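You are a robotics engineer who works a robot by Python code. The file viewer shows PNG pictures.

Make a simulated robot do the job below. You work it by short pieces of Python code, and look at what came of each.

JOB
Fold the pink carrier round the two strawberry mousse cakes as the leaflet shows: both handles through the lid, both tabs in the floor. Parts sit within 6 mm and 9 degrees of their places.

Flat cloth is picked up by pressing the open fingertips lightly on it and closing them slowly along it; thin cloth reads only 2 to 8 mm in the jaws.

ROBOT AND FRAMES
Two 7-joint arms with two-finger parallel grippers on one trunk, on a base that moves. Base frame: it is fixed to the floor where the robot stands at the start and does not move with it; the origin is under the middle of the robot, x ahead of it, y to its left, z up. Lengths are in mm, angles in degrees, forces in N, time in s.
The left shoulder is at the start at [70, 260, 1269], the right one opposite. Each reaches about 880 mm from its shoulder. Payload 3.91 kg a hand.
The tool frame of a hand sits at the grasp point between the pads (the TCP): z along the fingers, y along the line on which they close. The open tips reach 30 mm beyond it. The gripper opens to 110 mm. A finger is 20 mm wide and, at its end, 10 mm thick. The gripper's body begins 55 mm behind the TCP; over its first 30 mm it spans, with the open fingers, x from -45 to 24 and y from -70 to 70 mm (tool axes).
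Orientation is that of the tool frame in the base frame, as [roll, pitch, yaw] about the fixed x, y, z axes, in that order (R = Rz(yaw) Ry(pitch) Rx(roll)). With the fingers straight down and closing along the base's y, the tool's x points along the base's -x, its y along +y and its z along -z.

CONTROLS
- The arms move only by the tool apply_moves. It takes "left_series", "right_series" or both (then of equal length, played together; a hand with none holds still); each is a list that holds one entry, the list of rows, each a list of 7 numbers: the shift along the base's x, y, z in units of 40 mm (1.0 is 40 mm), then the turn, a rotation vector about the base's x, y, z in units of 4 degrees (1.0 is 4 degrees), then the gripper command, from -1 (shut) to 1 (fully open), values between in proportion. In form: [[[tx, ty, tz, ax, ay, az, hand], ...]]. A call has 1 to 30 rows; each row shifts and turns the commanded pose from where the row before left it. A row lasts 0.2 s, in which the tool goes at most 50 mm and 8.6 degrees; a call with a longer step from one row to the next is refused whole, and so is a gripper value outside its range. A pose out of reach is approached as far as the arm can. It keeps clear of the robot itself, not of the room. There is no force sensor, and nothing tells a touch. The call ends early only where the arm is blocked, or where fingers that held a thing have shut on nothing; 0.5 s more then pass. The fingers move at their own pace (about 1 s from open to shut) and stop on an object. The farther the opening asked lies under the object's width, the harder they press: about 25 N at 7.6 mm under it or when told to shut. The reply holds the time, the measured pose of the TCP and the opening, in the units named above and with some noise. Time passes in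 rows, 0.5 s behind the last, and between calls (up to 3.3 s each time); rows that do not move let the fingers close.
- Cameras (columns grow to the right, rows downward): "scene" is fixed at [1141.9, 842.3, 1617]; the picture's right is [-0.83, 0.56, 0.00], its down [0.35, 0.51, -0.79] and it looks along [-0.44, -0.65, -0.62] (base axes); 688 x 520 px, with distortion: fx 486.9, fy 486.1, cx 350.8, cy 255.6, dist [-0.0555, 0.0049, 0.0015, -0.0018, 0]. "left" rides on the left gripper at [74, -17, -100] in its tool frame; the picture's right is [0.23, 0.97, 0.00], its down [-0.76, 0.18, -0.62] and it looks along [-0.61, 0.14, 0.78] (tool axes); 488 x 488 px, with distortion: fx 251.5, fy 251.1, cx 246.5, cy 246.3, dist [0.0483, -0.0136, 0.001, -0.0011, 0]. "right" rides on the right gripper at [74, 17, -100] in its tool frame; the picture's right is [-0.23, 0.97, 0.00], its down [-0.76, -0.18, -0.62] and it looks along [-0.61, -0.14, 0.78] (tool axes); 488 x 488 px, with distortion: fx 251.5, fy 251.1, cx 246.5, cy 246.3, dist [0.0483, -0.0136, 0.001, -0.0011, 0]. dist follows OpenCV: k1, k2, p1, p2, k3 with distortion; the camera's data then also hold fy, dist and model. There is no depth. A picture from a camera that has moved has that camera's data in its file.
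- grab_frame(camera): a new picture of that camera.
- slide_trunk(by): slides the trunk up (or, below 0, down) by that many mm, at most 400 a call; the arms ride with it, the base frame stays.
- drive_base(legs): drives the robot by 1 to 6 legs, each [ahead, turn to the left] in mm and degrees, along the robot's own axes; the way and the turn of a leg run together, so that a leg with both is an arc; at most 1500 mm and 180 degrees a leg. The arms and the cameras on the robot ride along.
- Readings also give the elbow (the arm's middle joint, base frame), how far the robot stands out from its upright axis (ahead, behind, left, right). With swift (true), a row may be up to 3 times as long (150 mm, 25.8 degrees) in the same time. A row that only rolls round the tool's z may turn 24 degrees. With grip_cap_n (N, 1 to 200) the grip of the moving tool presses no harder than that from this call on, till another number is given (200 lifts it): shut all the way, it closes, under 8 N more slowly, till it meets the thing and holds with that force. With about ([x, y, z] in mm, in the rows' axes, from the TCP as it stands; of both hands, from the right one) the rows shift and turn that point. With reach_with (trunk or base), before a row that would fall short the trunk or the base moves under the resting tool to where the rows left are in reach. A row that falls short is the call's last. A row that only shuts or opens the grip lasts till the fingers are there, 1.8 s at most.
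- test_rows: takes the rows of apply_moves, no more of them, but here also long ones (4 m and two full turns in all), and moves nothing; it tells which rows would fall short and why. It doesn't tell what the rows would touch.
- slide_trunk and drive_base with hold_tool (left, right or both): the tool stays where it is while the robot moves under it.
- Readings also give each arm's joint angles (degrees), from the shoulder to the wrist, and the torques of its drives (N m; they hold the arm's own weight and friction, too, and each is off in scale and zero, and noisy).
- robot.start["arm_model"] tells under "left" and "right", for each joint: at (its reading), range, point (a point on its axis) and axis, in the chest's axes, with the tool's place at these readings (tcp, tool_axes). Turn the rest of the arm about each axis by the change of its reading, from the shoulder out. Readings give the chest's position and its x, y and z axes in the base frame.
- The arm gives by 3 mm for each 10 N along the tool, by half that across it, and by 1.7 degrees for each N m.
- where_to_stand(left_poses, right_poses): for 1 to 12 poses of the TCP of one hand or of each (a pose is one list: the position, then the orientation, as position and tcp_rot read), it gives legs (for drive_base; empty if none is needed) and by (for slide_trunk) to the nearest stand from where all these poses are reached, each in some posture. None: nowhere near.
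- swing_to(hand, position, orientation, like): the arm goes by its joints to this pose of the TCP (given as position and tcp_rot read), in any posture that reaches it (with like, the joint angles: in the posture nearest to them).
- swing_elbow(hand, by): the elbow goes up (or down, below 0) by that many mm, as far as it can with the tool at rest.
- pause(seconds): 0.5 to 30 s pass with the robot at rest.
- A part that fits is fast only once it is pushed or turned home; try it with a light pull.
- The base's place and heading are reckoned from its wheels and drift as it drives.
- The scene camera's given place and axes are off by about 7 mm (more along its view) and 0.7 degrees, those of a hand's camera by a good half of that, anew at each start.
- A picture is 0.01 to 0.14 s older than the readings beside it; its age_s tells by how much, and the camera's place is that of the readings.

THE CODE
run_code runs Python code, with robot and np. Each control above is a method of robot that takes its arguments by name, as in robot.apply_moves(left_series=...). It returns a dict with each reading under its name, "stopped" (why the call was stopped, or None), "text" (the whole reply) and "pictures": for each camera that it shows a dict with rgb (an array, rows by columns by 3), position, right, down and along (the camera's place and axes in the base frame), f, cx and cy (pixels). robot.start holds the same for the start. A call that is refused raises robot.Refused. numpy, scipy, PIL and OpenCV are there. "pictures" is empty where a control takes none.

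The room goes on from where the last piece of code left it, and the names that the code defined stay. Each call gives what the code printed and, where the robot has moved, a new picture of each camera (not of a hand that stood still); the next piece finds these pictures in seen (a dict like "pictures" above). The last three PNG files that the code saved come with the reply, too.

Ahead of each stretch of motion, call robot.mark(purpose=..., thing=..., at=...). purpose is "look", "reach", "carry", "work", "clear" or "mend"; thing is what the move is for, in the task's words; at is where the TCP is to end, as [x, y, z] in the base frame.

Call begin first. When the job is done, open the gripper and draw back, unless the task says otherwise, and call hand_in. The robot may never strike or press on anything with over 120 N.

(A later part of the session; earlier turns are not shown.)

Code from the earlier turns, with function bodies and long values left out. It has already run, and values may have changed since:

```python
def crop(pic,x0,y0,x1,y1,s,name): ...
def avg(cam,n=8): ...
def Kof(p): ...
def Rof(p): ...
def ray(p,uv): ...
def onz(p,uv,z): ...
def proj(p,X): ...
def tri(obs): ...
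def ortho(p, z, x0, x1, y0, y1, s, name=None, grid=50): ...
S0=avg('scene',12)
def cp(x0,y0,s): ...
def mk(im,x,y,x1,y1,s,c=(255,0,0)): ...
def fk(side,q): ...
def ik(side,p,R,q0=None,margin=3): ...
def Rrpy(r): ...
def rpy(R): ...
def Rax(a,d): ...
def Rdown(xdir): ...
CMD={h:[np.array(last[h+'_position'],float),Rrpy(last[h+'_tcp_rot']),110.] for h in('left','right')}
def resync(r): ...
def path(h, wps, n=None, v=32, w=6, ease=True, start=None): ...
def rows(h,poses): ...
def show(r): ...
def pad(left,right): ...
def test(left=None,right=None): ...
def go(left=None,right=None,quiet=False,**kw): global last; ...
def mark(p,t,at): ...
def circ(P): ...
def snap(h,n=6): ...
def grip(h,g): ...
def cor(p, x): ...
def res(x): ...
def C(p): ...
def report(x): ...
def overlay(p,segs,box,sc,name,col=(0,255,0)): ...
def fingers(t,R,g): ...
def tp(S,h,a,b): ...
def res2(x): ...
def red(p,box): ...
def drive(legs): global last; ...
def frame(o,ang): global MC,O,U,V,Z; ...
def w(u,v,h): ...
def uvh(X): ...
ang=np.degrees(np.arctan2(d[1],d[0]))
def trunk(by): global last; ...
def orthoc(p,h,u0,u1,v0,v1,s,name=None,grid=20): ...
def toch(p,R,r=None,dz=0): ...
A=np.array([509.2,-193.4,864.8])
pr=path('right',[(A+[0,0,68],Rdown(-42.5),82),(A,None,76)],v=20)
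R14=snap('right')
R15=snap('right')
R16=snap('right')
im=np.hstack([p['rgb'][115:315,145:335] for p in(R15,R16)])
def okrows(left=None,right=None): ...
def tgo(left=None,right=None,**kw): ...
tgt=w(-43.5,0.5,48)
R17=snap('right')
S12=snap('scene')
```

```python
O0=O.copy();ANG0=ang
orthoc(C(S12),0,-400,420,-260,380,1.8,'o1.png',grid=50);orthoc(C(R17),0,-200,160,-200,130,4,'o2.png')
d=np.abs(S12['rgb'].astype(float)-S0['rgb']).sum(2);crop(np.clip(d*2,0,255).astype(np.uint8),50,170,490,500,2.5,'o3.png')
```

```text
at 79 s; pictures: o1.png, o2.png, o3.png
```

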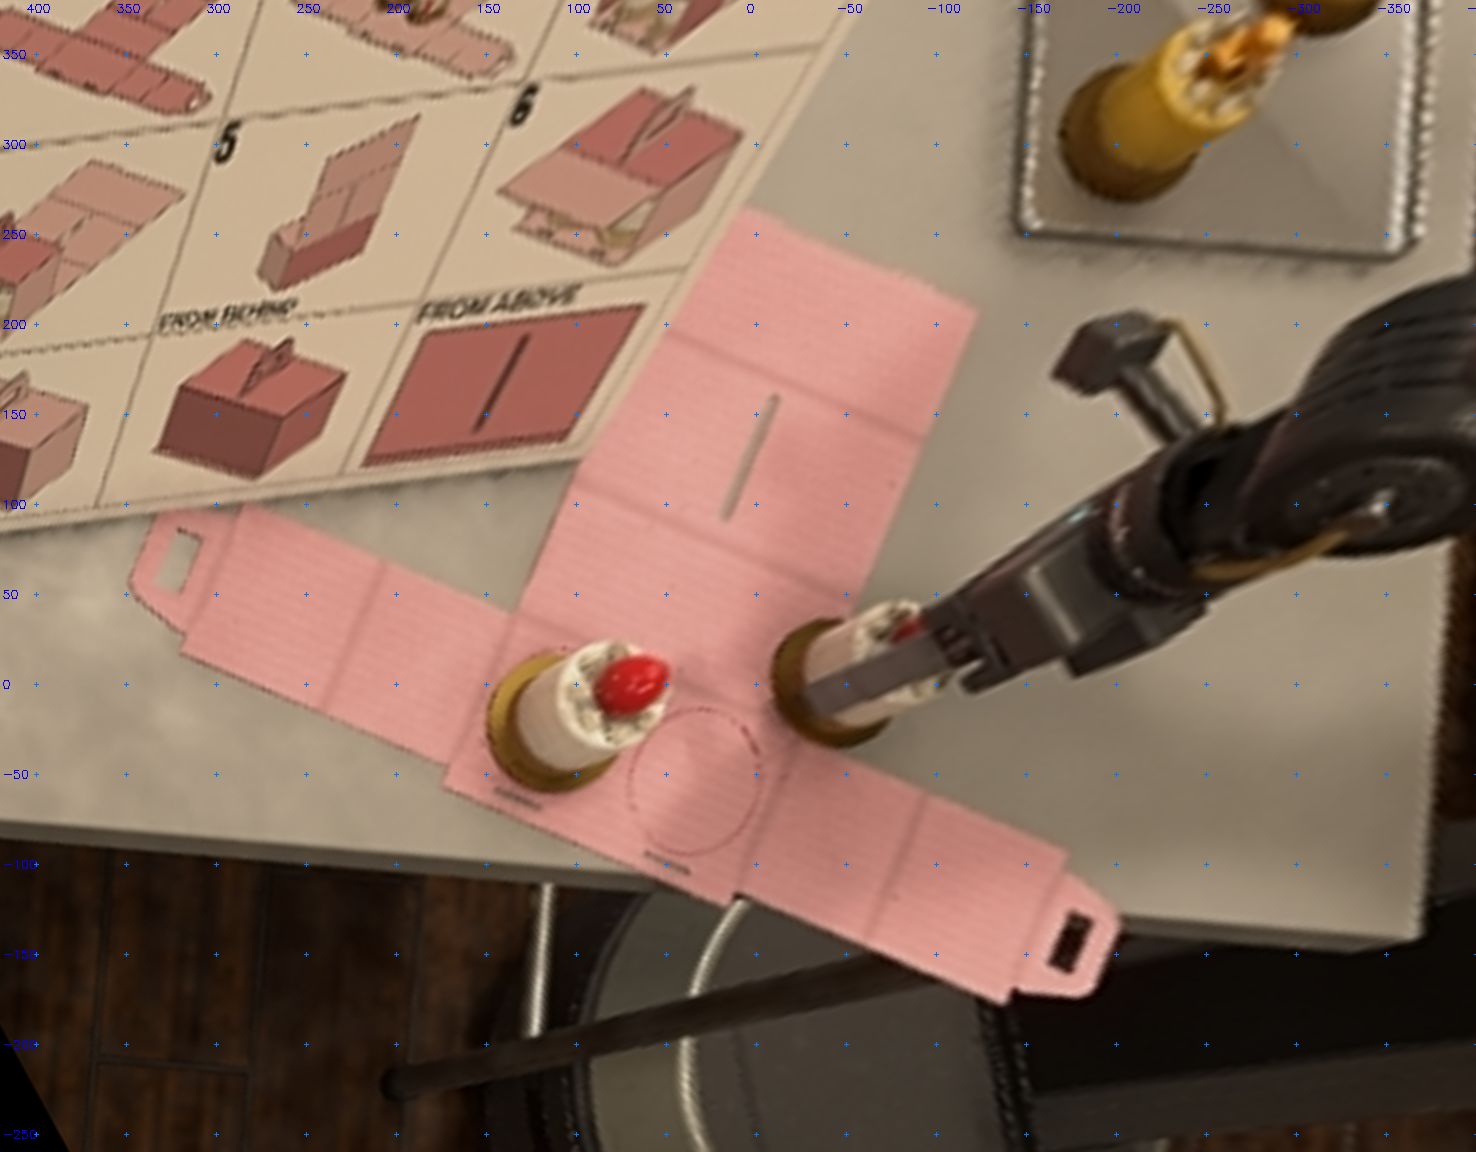

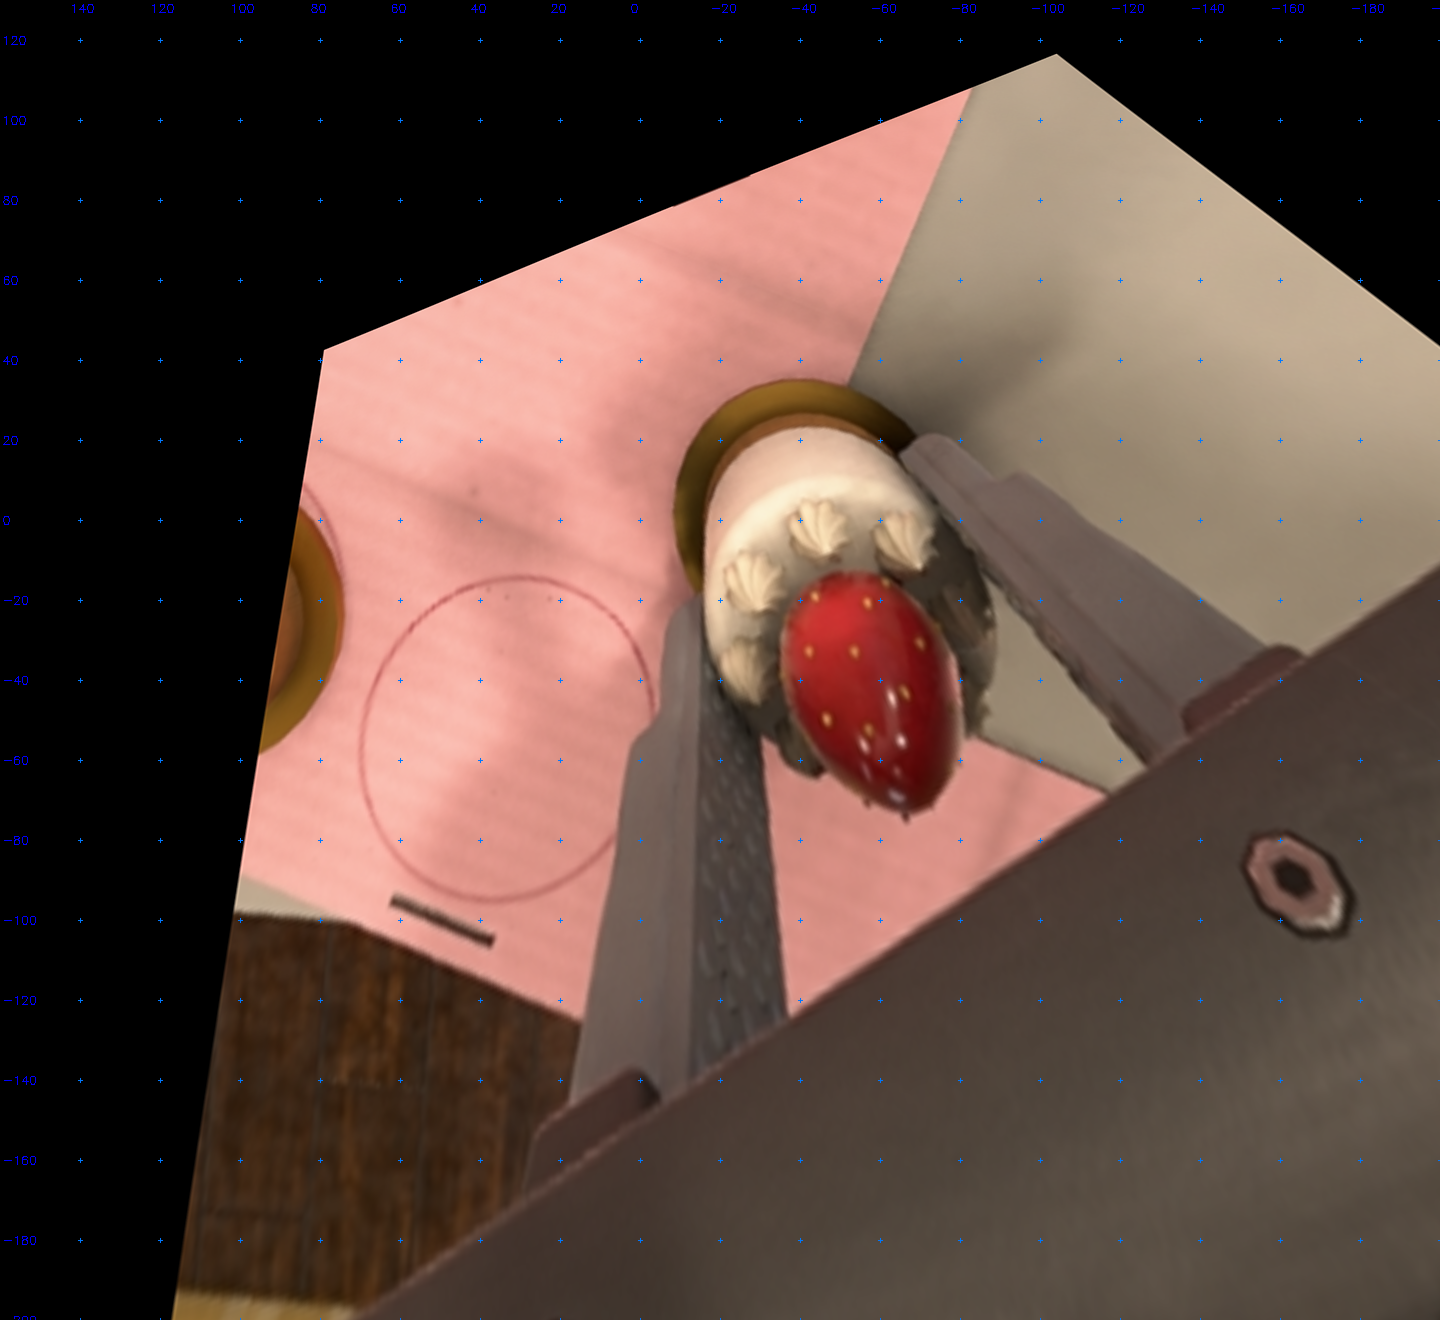

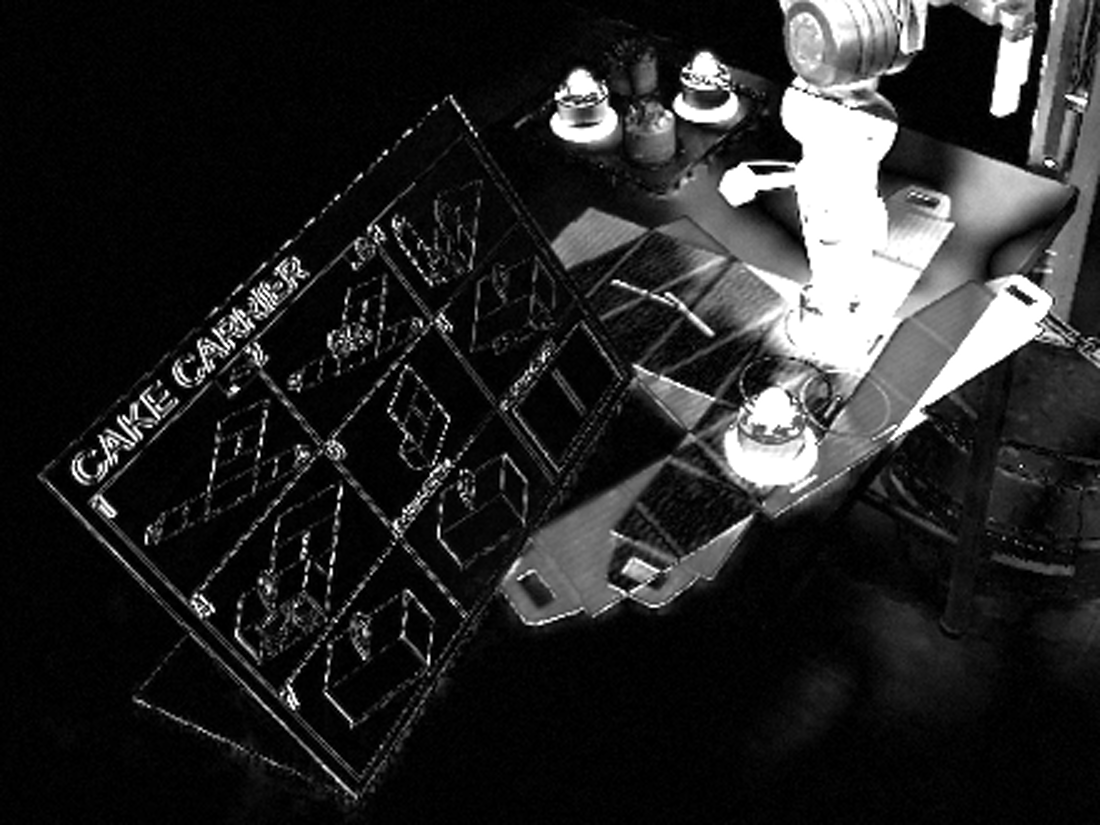

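```python
tgt=CMD['right'][0]+[0,0,28]
mark('mend','strawberry mousse cake',tgt)
tgo(right=path('right',[(tgt,)],n=4))
R18=snap('right');S13=snap('scene');crop(S13,335,245,425,375,8,'s.png');crop(R18,0,50,400,330,3,'r.png')
print(red(R18,(180,100,320,300)))
```

```text
t 80.3 stopped: None
left [237.2, 442.1, 1033.8] [180.0, 0.1, 129.0] gap 89.7 err [-0.4 -0.2  0.4] q [111.0, 27.0, -115.7, 118.3, -67.3, 9.2, 88.9] tq [18.47, -1.52, 9.37, 0.5, -0.17, -0.24, 0.07]
right [623.8, 194.5, 897.4] [-179.9, 0.0, -27.9] gap 49.6 err [ 1.3  0.9 -0.1] q [88.6, 22.1, -112.8, 70.8, -67.4, 6.2, 27.2] tq [28.32, 0.72, 6.9, -0.87, -0.13, 0.02, -0.11]
(242.70160595377985, 233.53999216607912)
at 80 s; pictures: scene, right, s.png, r.png
```

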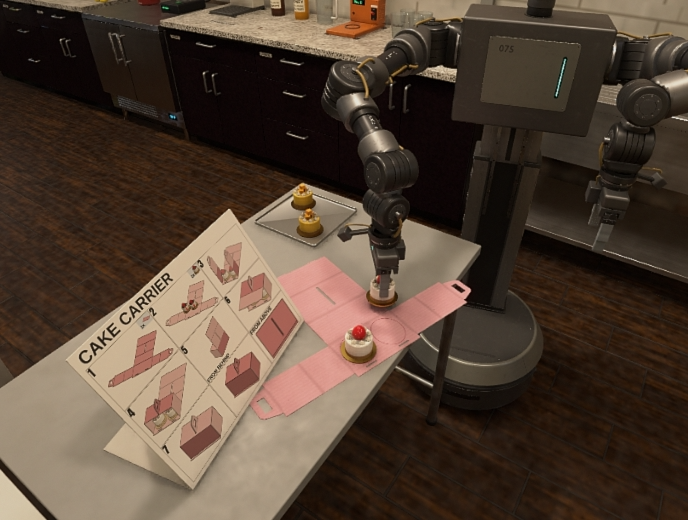

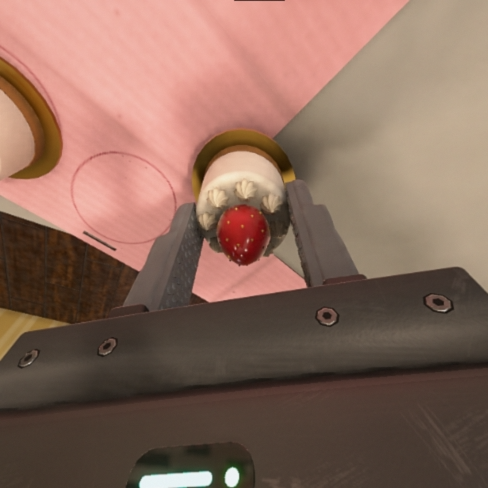

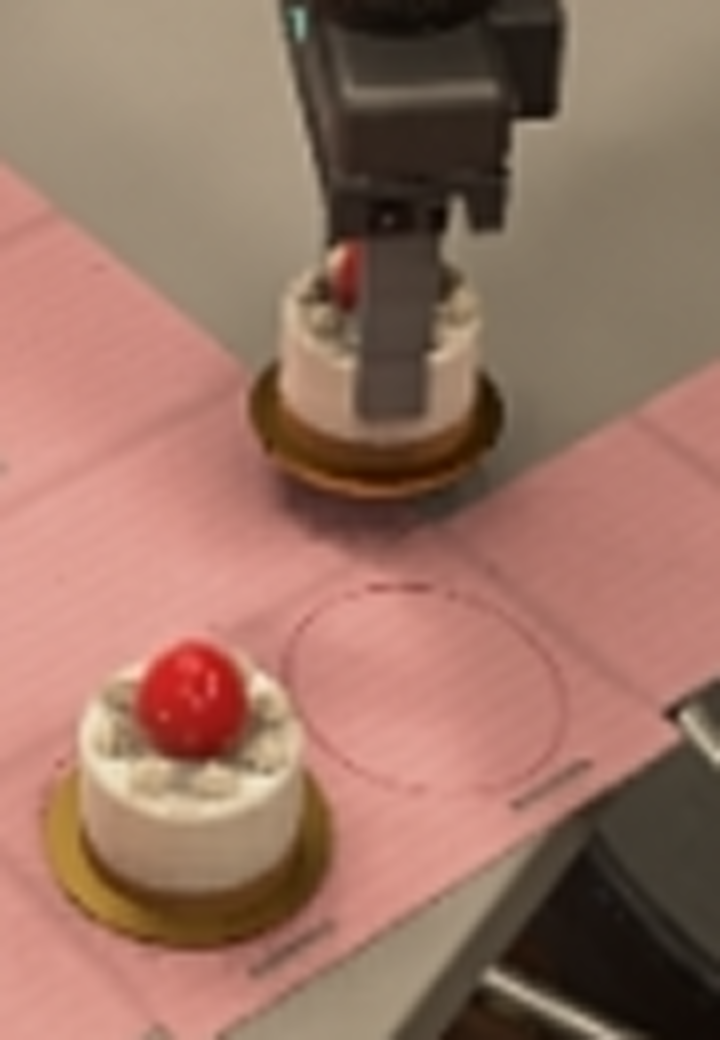

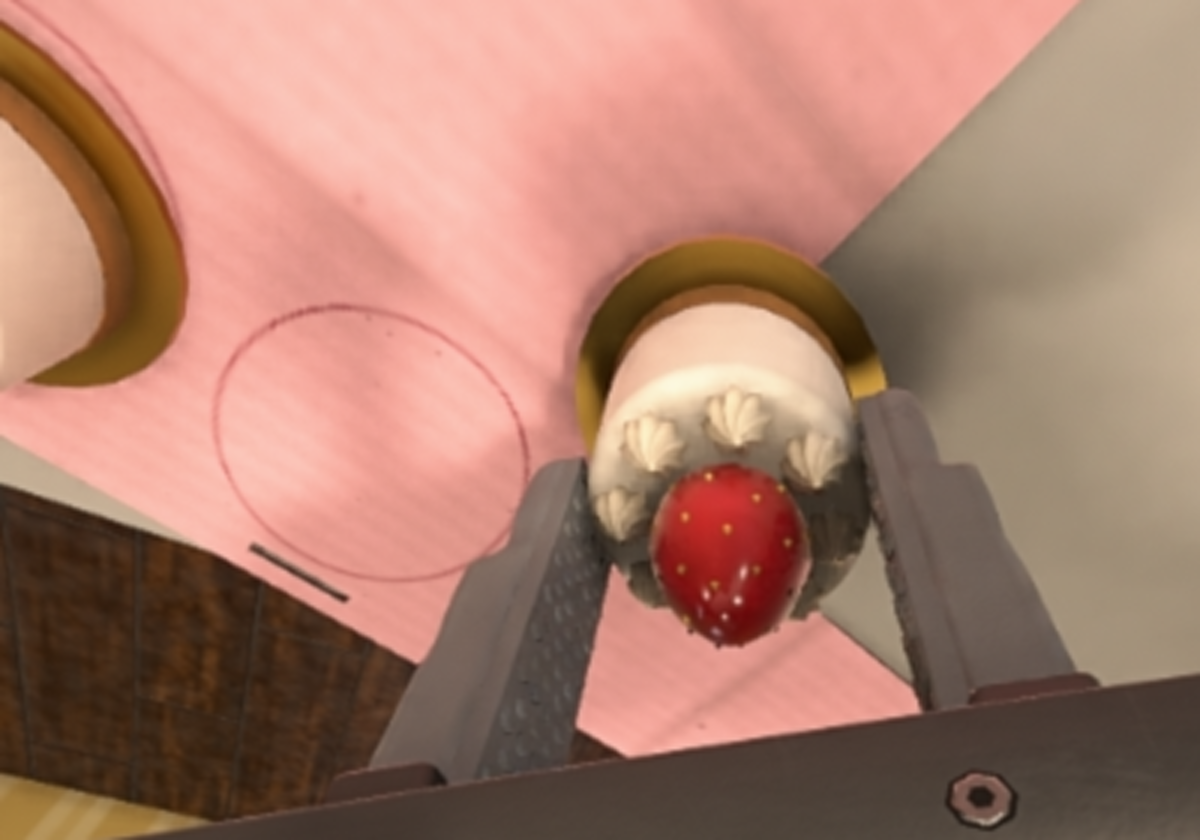

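```python
tgt=w(31.5,-54.3,70)
mark('carry','strawberry mousse cake',tgt)
print(okrows(right=path('right',[(tgt+[0,0,4],),(tgt-[0,0,14],)],v=20)))
tgo(right=path('right',[(tgt+[-6,-12,5],),(tgt,)],v=20))
R19=snap('right');S14=snap('scene');crop(S14,335,265,425,375,9,'s.png');orthoc(C(R19),0,-40,160,-130,40,6,'o1.png')
print(red(R19,(180,100,320,300)),uvh(R19['tcp'][0]))
```

```text
True
t 82.0 stopped: None
left [237.1, 442.4, 1033.5] [180.0, 0.1, 129.0] gap 89.7 err [-0.5  0.1  0.1] q [111.1, 27.0, -115.7, 118.4, -67.4, 9.2, 88.9] tq [19.2, -0.9, 9.71, 0.42, -0.14, -0.09, 0.04]
right [663.6, 278.2, 890.1] [179.7, -0.1, -27.9] gap 49.6 err [-0.7  1.7 -1.4] q [83.4, -4.1, -138.5, 20.0, -61.9, 40.9, 14.7] tq [30.88, 0.78, 0.75, -4.38, -0.16, -0.05, -0.05]
(242.78379443524867, 233.37164026168517) [ 31.64145861 -56.09883078  68.6       ]
at 82 s; pictures: scene, right, s.png, o1.png
```

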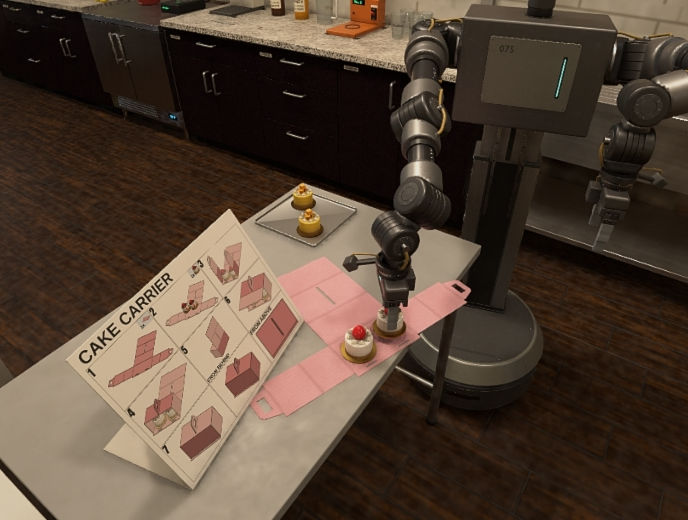

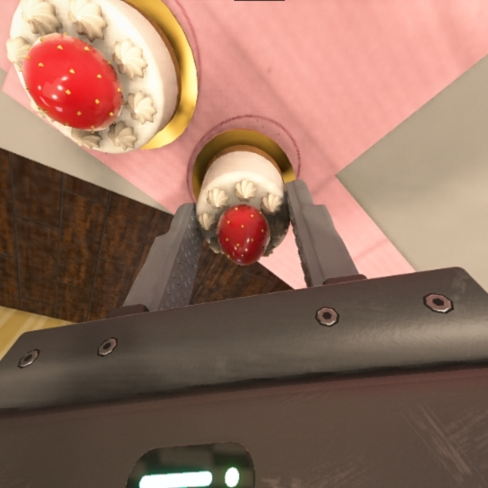

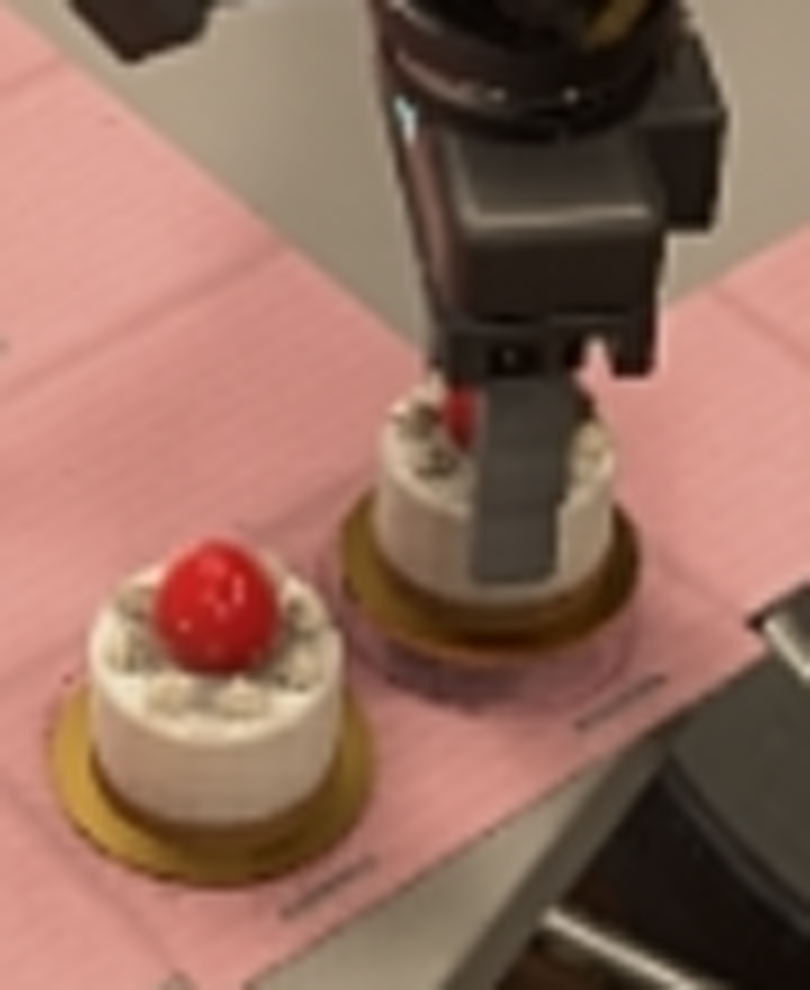

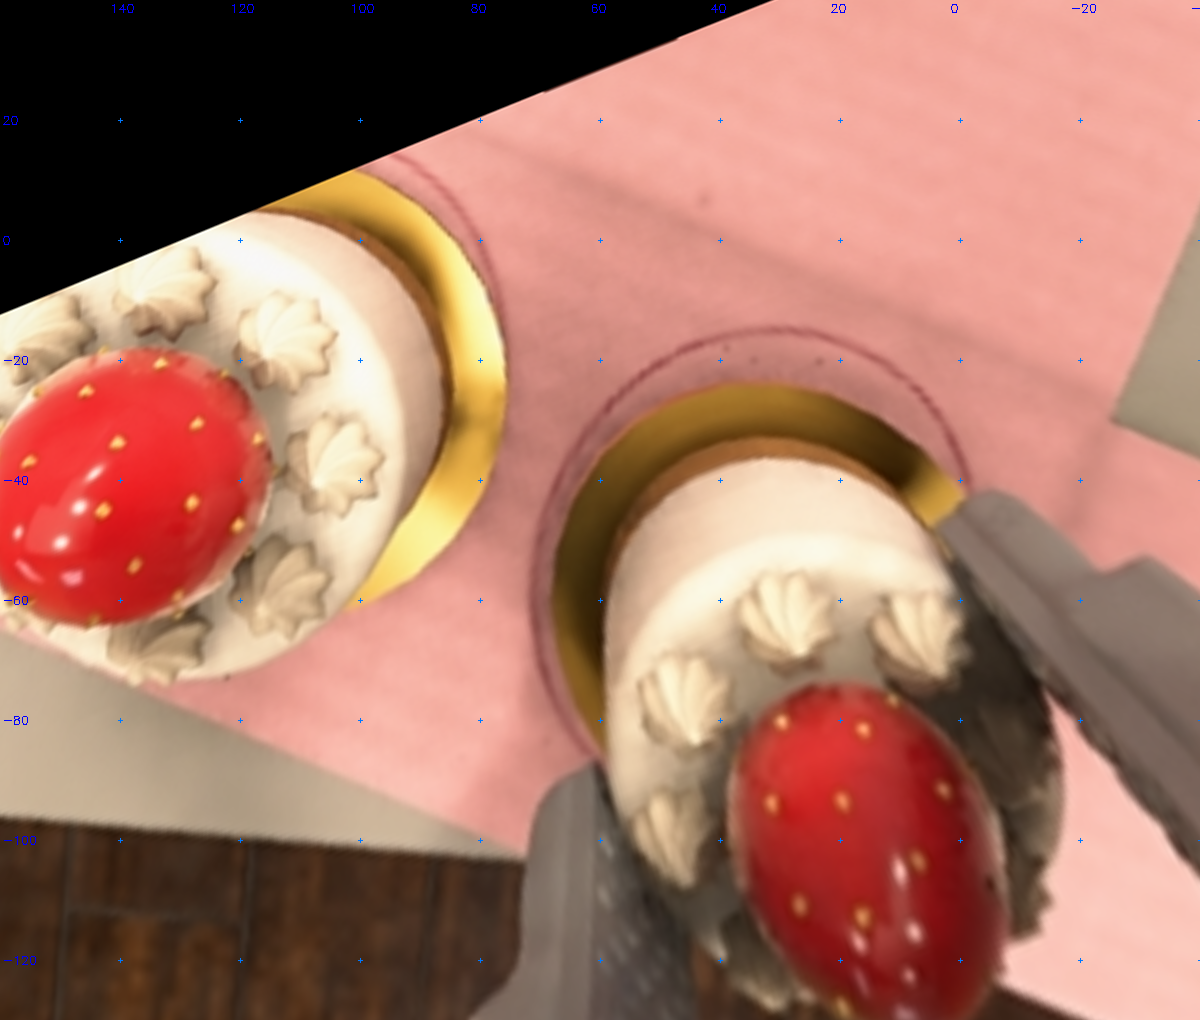

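```python
tgt=CMD['right'][0]+1.0*U+1.8*V-10*Z
mark('carry','strawberry mousse cake',tgt)
tgo(right=path('right',[(tgt,)],n=4)+[[tgt,CMD['right'][1],0],[tgt,CMD['right'][1],74]])
R20=snap('right');S15=snap('scene');crop(S15,335,265,425,375,9,'s.png');orthoc(C(R20),1,-40,160,-130,40,6,'o1.png');
```

```text
t 83.7 stopped: None
left [237.2, 442.2, 1033.7] [180.0, 0.1, 129.0] gap 89.7 err [-0.4 -0.1  0.3] q [111.1, 27.0, -115.7, 118.4, -67.4, 9.3, 88.9] tq [18.51, -1.45, 9.58, 0.38, -0.16, -0.24, 0.06]
right [666.1, 276.4, 882.0] [179.7, -0.1, -27.7] gap 74.5 err [0.1 1.  0.5] q [82.4, -4.4, -141.8, 19.6, -58.8, 43.2, 17.1] tq [29.8, -0.46, 0.93, -4.11, -0.09, -0.07, -0.05]
at 84 s; pictures: scene, right, s.png, o1.png
```

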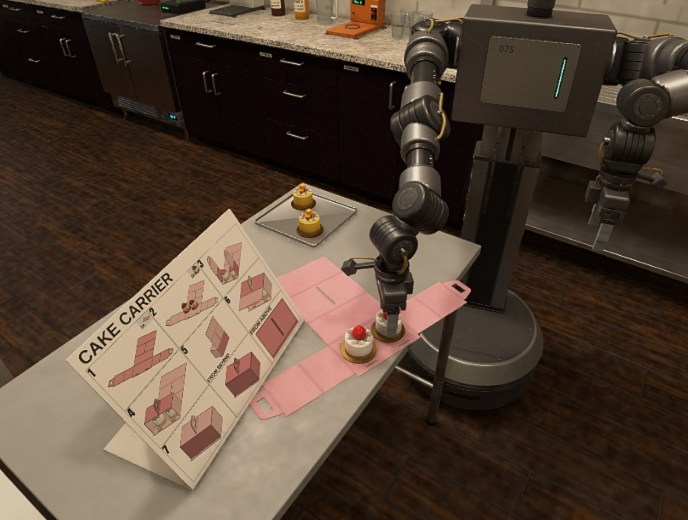

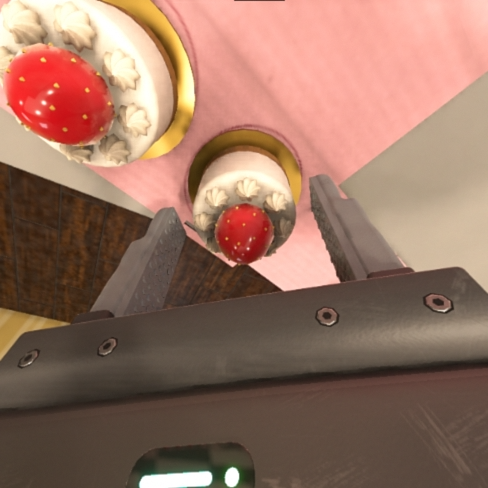

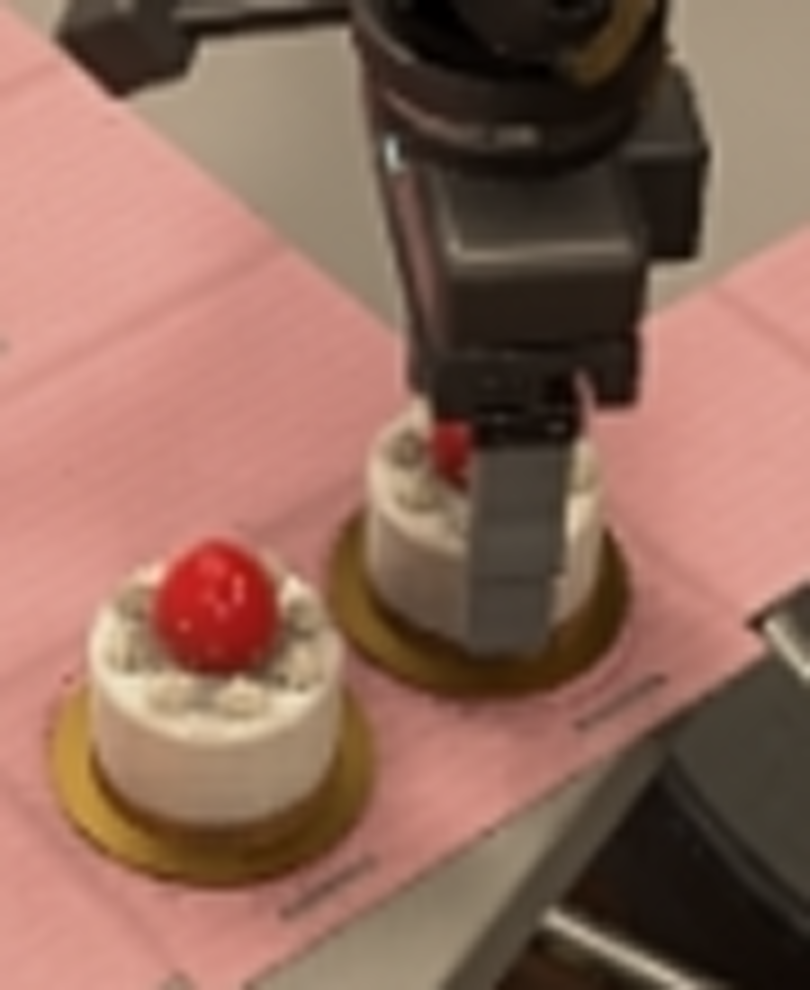

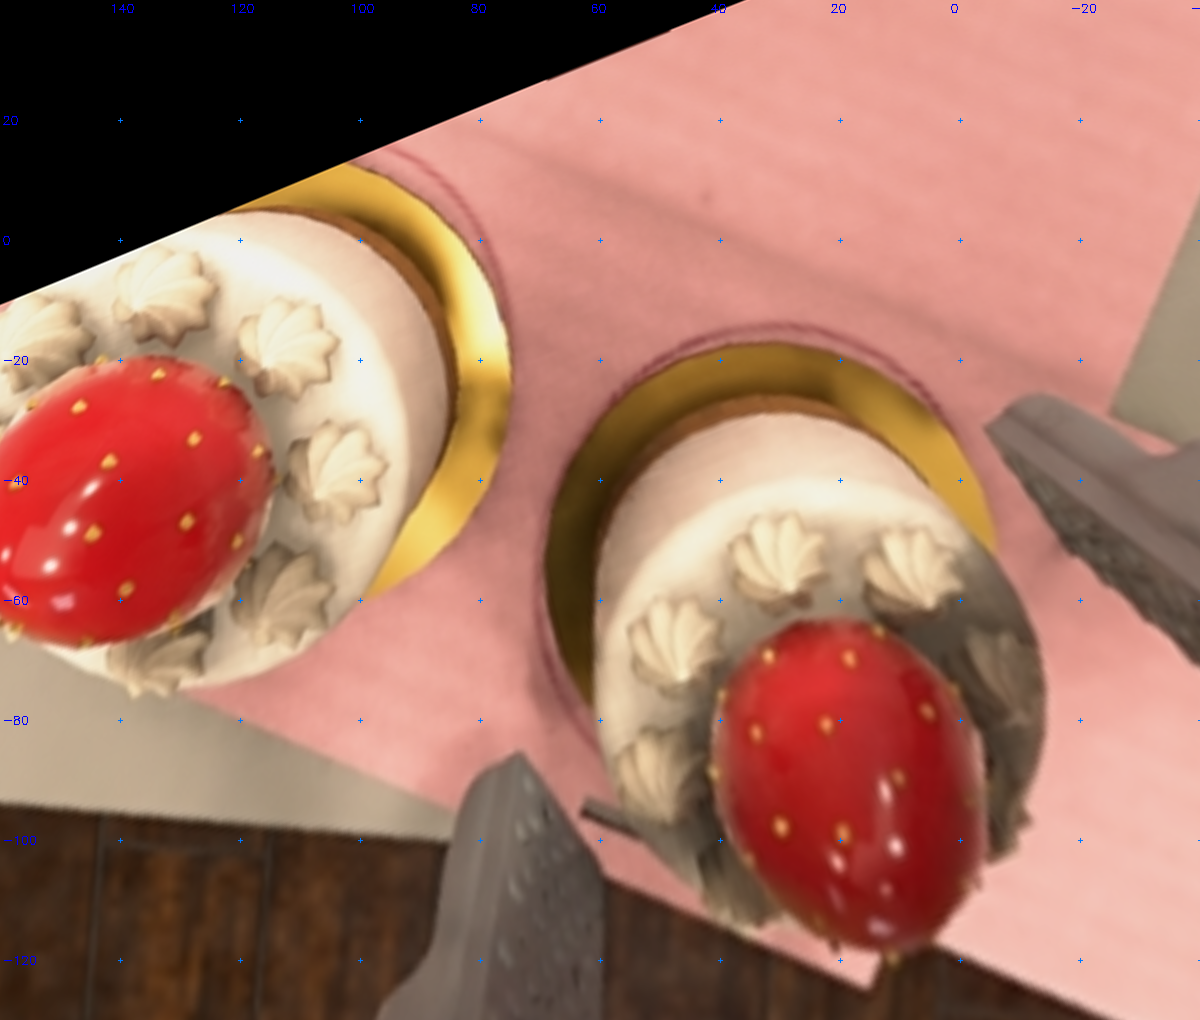

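```python
def cpose(cu,cv,rot,u,v,h):
    a=np.radians(-rot);return w(cu+u*np.cos(a)-v*np.sin(a),cv+u*np.sin(a)+v*np.cos(a),h)
P0=cpose(73,-38,-22.5,0,97,30)
p=CMD['right'][0]
mark('mend','pink carrier',P0)
pr=path('right',[(p+[0,0,42],None,80),(p*0.65+P0*0.35+[0,0,66],Rdown(-42),90),(P0+[0,0,55],Rdown(-68),96),(P0+[0,0,4],Rdown(-70.5))],v=24)
tgo(right=pr,grip_cap_n=200)
R21=snap('right')
tgo(right=path('right',[(P0+[0,0,-1.5],)],n=3))
R22=snap('right');S16=snap('scene');orthoc(C(R22),0,-90,160,-60,150,5,'o1.png');crop(S16,300,255,400,345,9,'s.png')
```

```text
t 86.8 stopped: None
left [237.2, 442.3, 1033.7] [180.0, 0.1, 129.0] gap 89.7 err [-0.4  0.   0.3] q [111.1, 27.0, -115.7, 118.4, -67.4, 9.2, 88.9] tq [18.2, -1.19, 9.48, 0.29, -0.11, -0.19, 0.05]
right [716.9, 185.5, 855.2] [179.8, -0.3, -70.4] gap 95.2 err [ 0.4  1.2 -0.3] q [79.5, 8.3, -120.7, 20.7, -67.2, 25.3, 39.9] tq [29.3, 0.33, 1.51, -2.49, -0.03, -0.1, -0.12]
t 87.7 stopped: None
left [236.3, 441.7, 1033.8] [180.0, 0.1, 129.0] gap 89.7 err [-1.3 -0.6  0.4] q [111.1, 27.0, -115.7, 118.4, -67.4, 9.2, 88.9] tq [17.97, -1.26, 9.33, 0.4, -0.12, -0.29, 0.07]
right [716.3, 184.6, 851.5] [-180.0, -0.2, -70.5] gap 95.4 err [-0.2  0.3  1.5] q [79.0, 7.5, -123.6, 19.5, -65.6, 27.9, 40.9] tq [27.24, 1.05, 1.15, -2.4, 0.09, 0.22, -0.04]
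at 88 s; pictures: scene, right, o1.png, s.png
```

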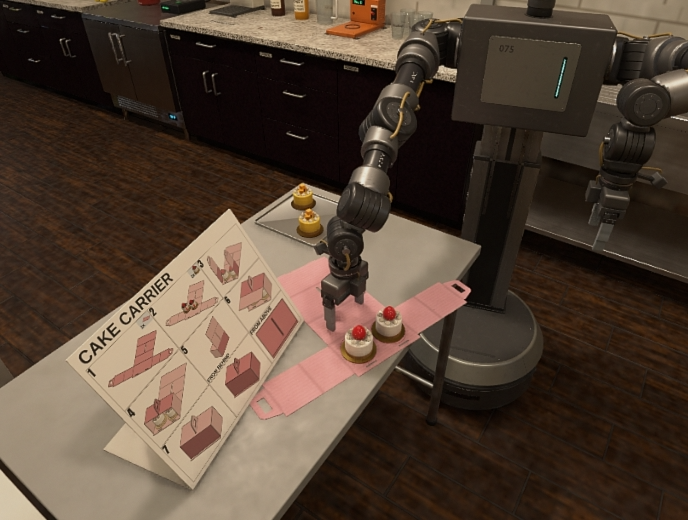

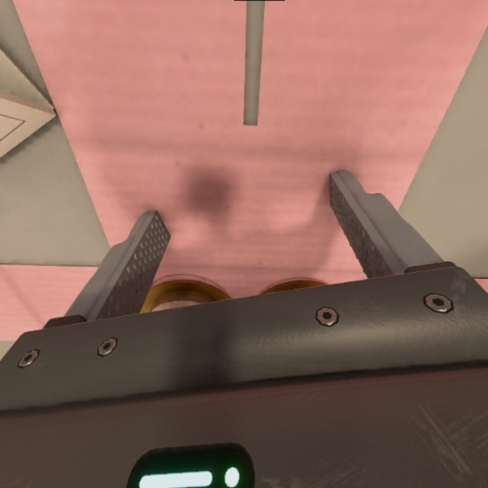

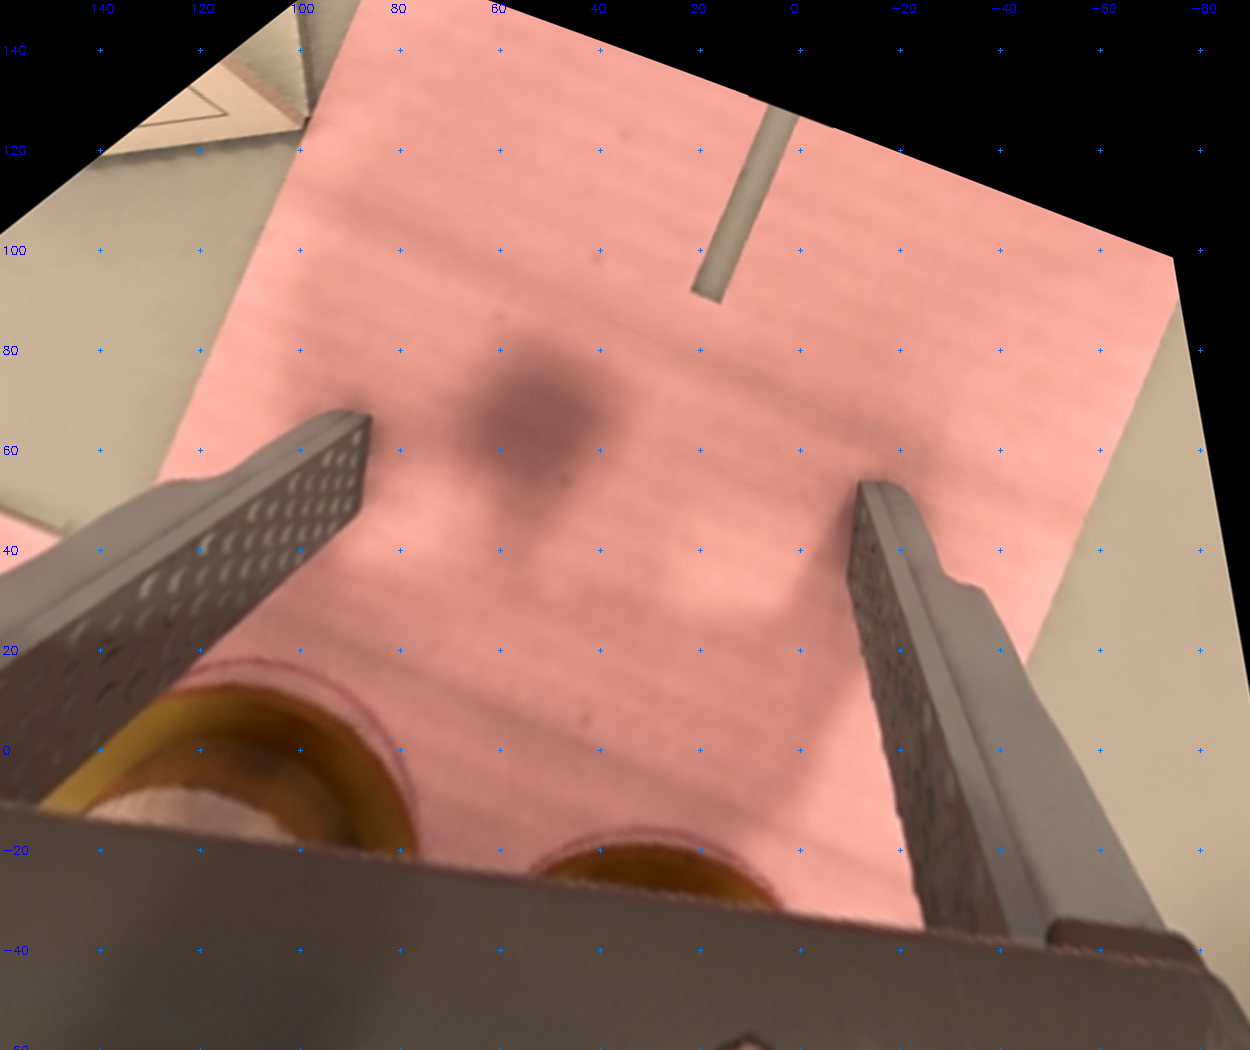

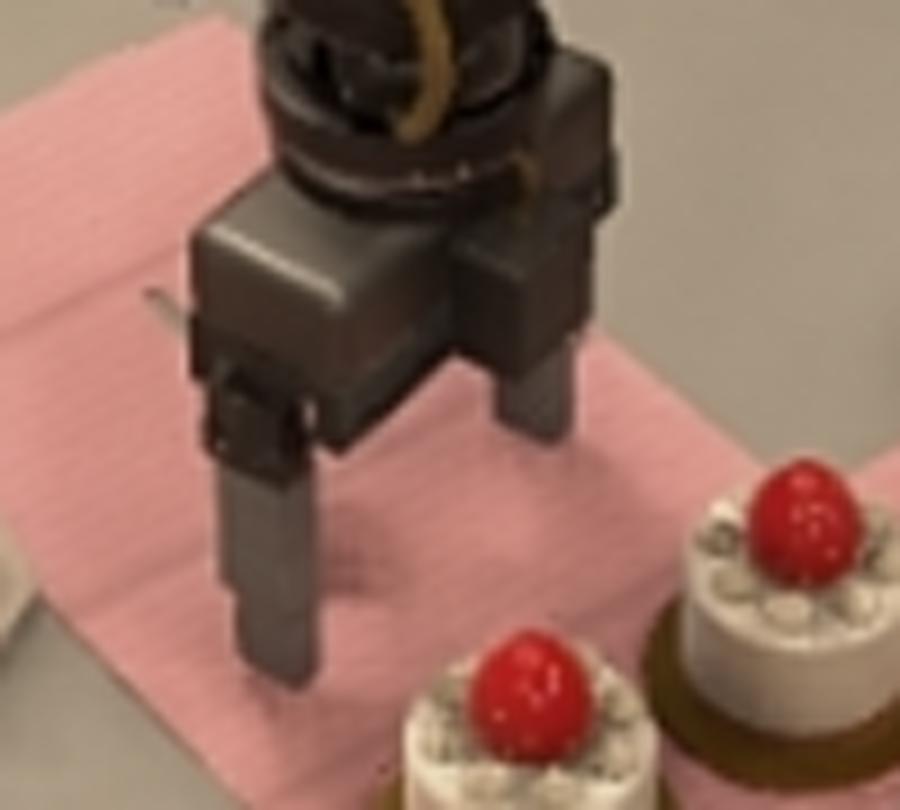

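```python
def dragpose(s,h=27):
    cu=73+(-30-73)*s;cv=-38+(3+38)*s;rot=-22.5+19.5*s
    return [cpose(cu,cv,rot,0,97,h),Rdown(-70.5+19.5*s),96]
mark('mend','pink carrier',dragpose(1)[0])
tgo(right=[dragpose(s) for s in(0,0,.03,.09,.17,.25,.33,.4)])
R23=snap('right');S17=snap('scene');orthoc(C(S17),0,-400,420,-260,380,1.5,'o1.png',grid=50);
```

```text
t 89.6 stopped: None
left [236.4, 441.8, 1033.6] [180.0, 0.1, 129.0] gap 89.7 err [-1.2 -0.5  0.2] q [111.1, 27.0, -115.7, 118.4, -67.4, 9.2, 88.9] tq [18.65, -1.51, 9.52, 0.34, -0.19, -0.23, 0.1]
right [701.9, 155.9, 851.9] [-180.0, 0.0, -62.7] gap 96.0 err [1.6 3.1 3.4] q [81.3, 21.2, -111.4, 46.2, -66.3, 10.7, 40.6] tq [22.31, 3.04, 3.01, -0.67, -0.93, -0.08, -0.13]
at 90 s; pictures: scene, right, o1.png
```

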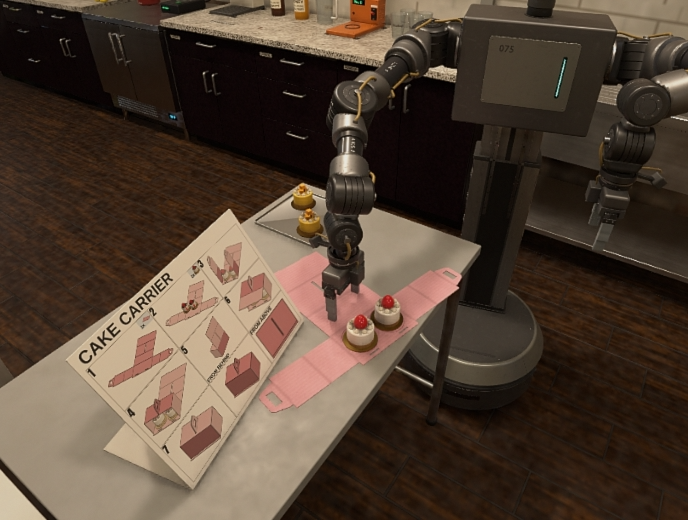

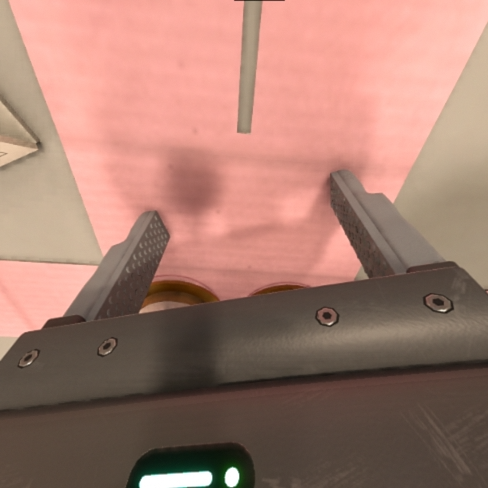

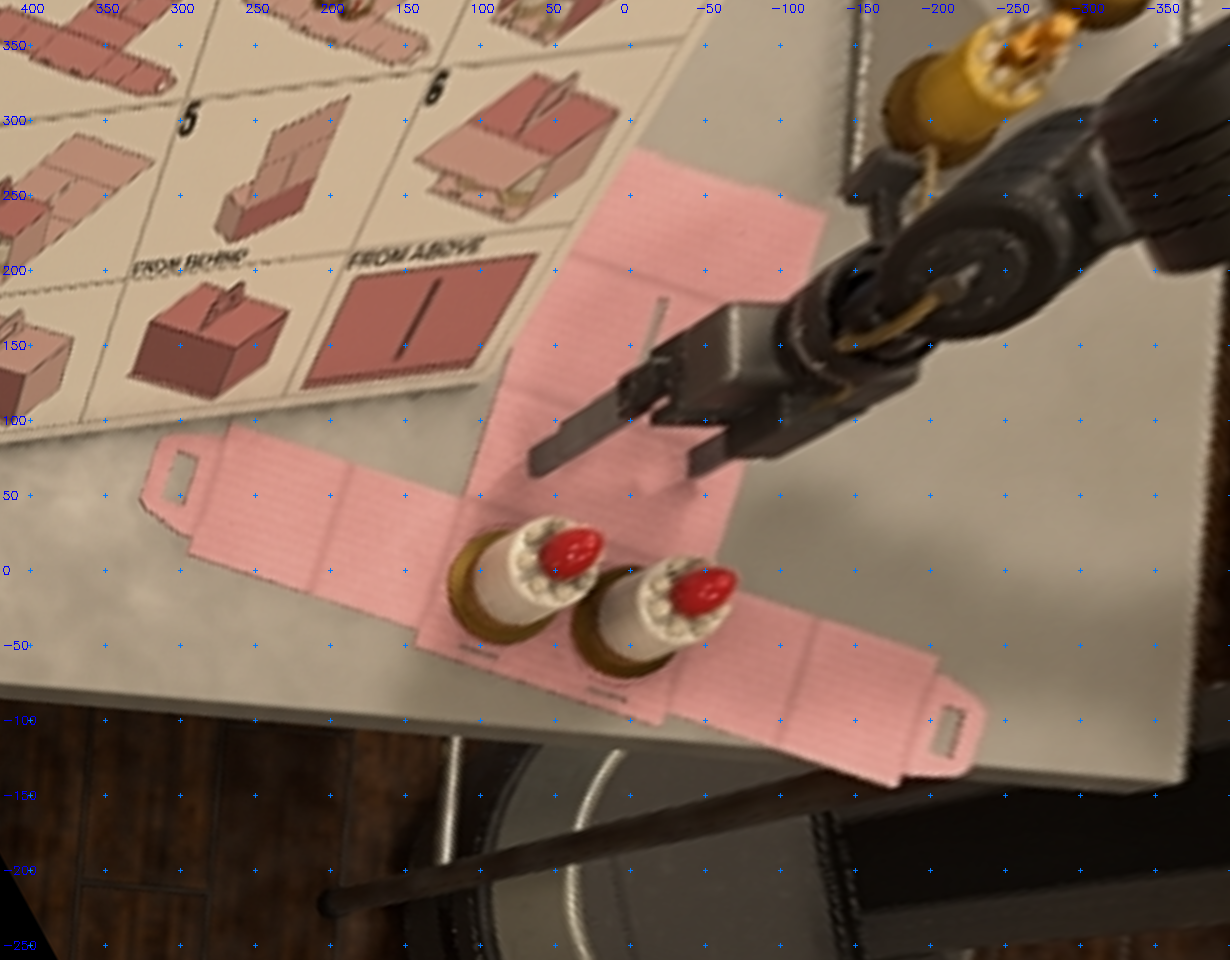

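```python
print(uvh(CMD['right'][0]))
tgt=w(-22,92,27)
mark('mend','pink carrier',tgt)
tgo(right=path('right',[(tgt,Rdown(-47))],n=8))
R24=snap('right');S17=snap('scene');orthoc(C(S17),0,-400,420,-260,380,1.5,'o1.png',grid=50);
```

```text
[ 7.18547938 72.22497202 27.        ]
t 91.5 stopped: None
left [236.2, 442.1, 1033.5] [180.0, 0.1, 129.0] gap 89.7 err [-1.4 -0.2  0.1] q [111.1, 27.0, -115.7, 118.4, -67.4, 9.2, 88.9] tq [18.55, -1.36, 9.49, 0.34, -0.18, -0.22, 0.09]
right [683.6, 124.6, 851.7] [180.0, 0.1, -47.1] gap 95.5 err [0.2 2.7 3.2] q [82.8, 28.9, -112.0, 61.9, -64.4, 6.0, 31.9] tq [21.22, 3.15, 2.47, -0.12, -0.94, -0.38, -0.1]
at 92 s; pictures: scene, right, o1.png
```

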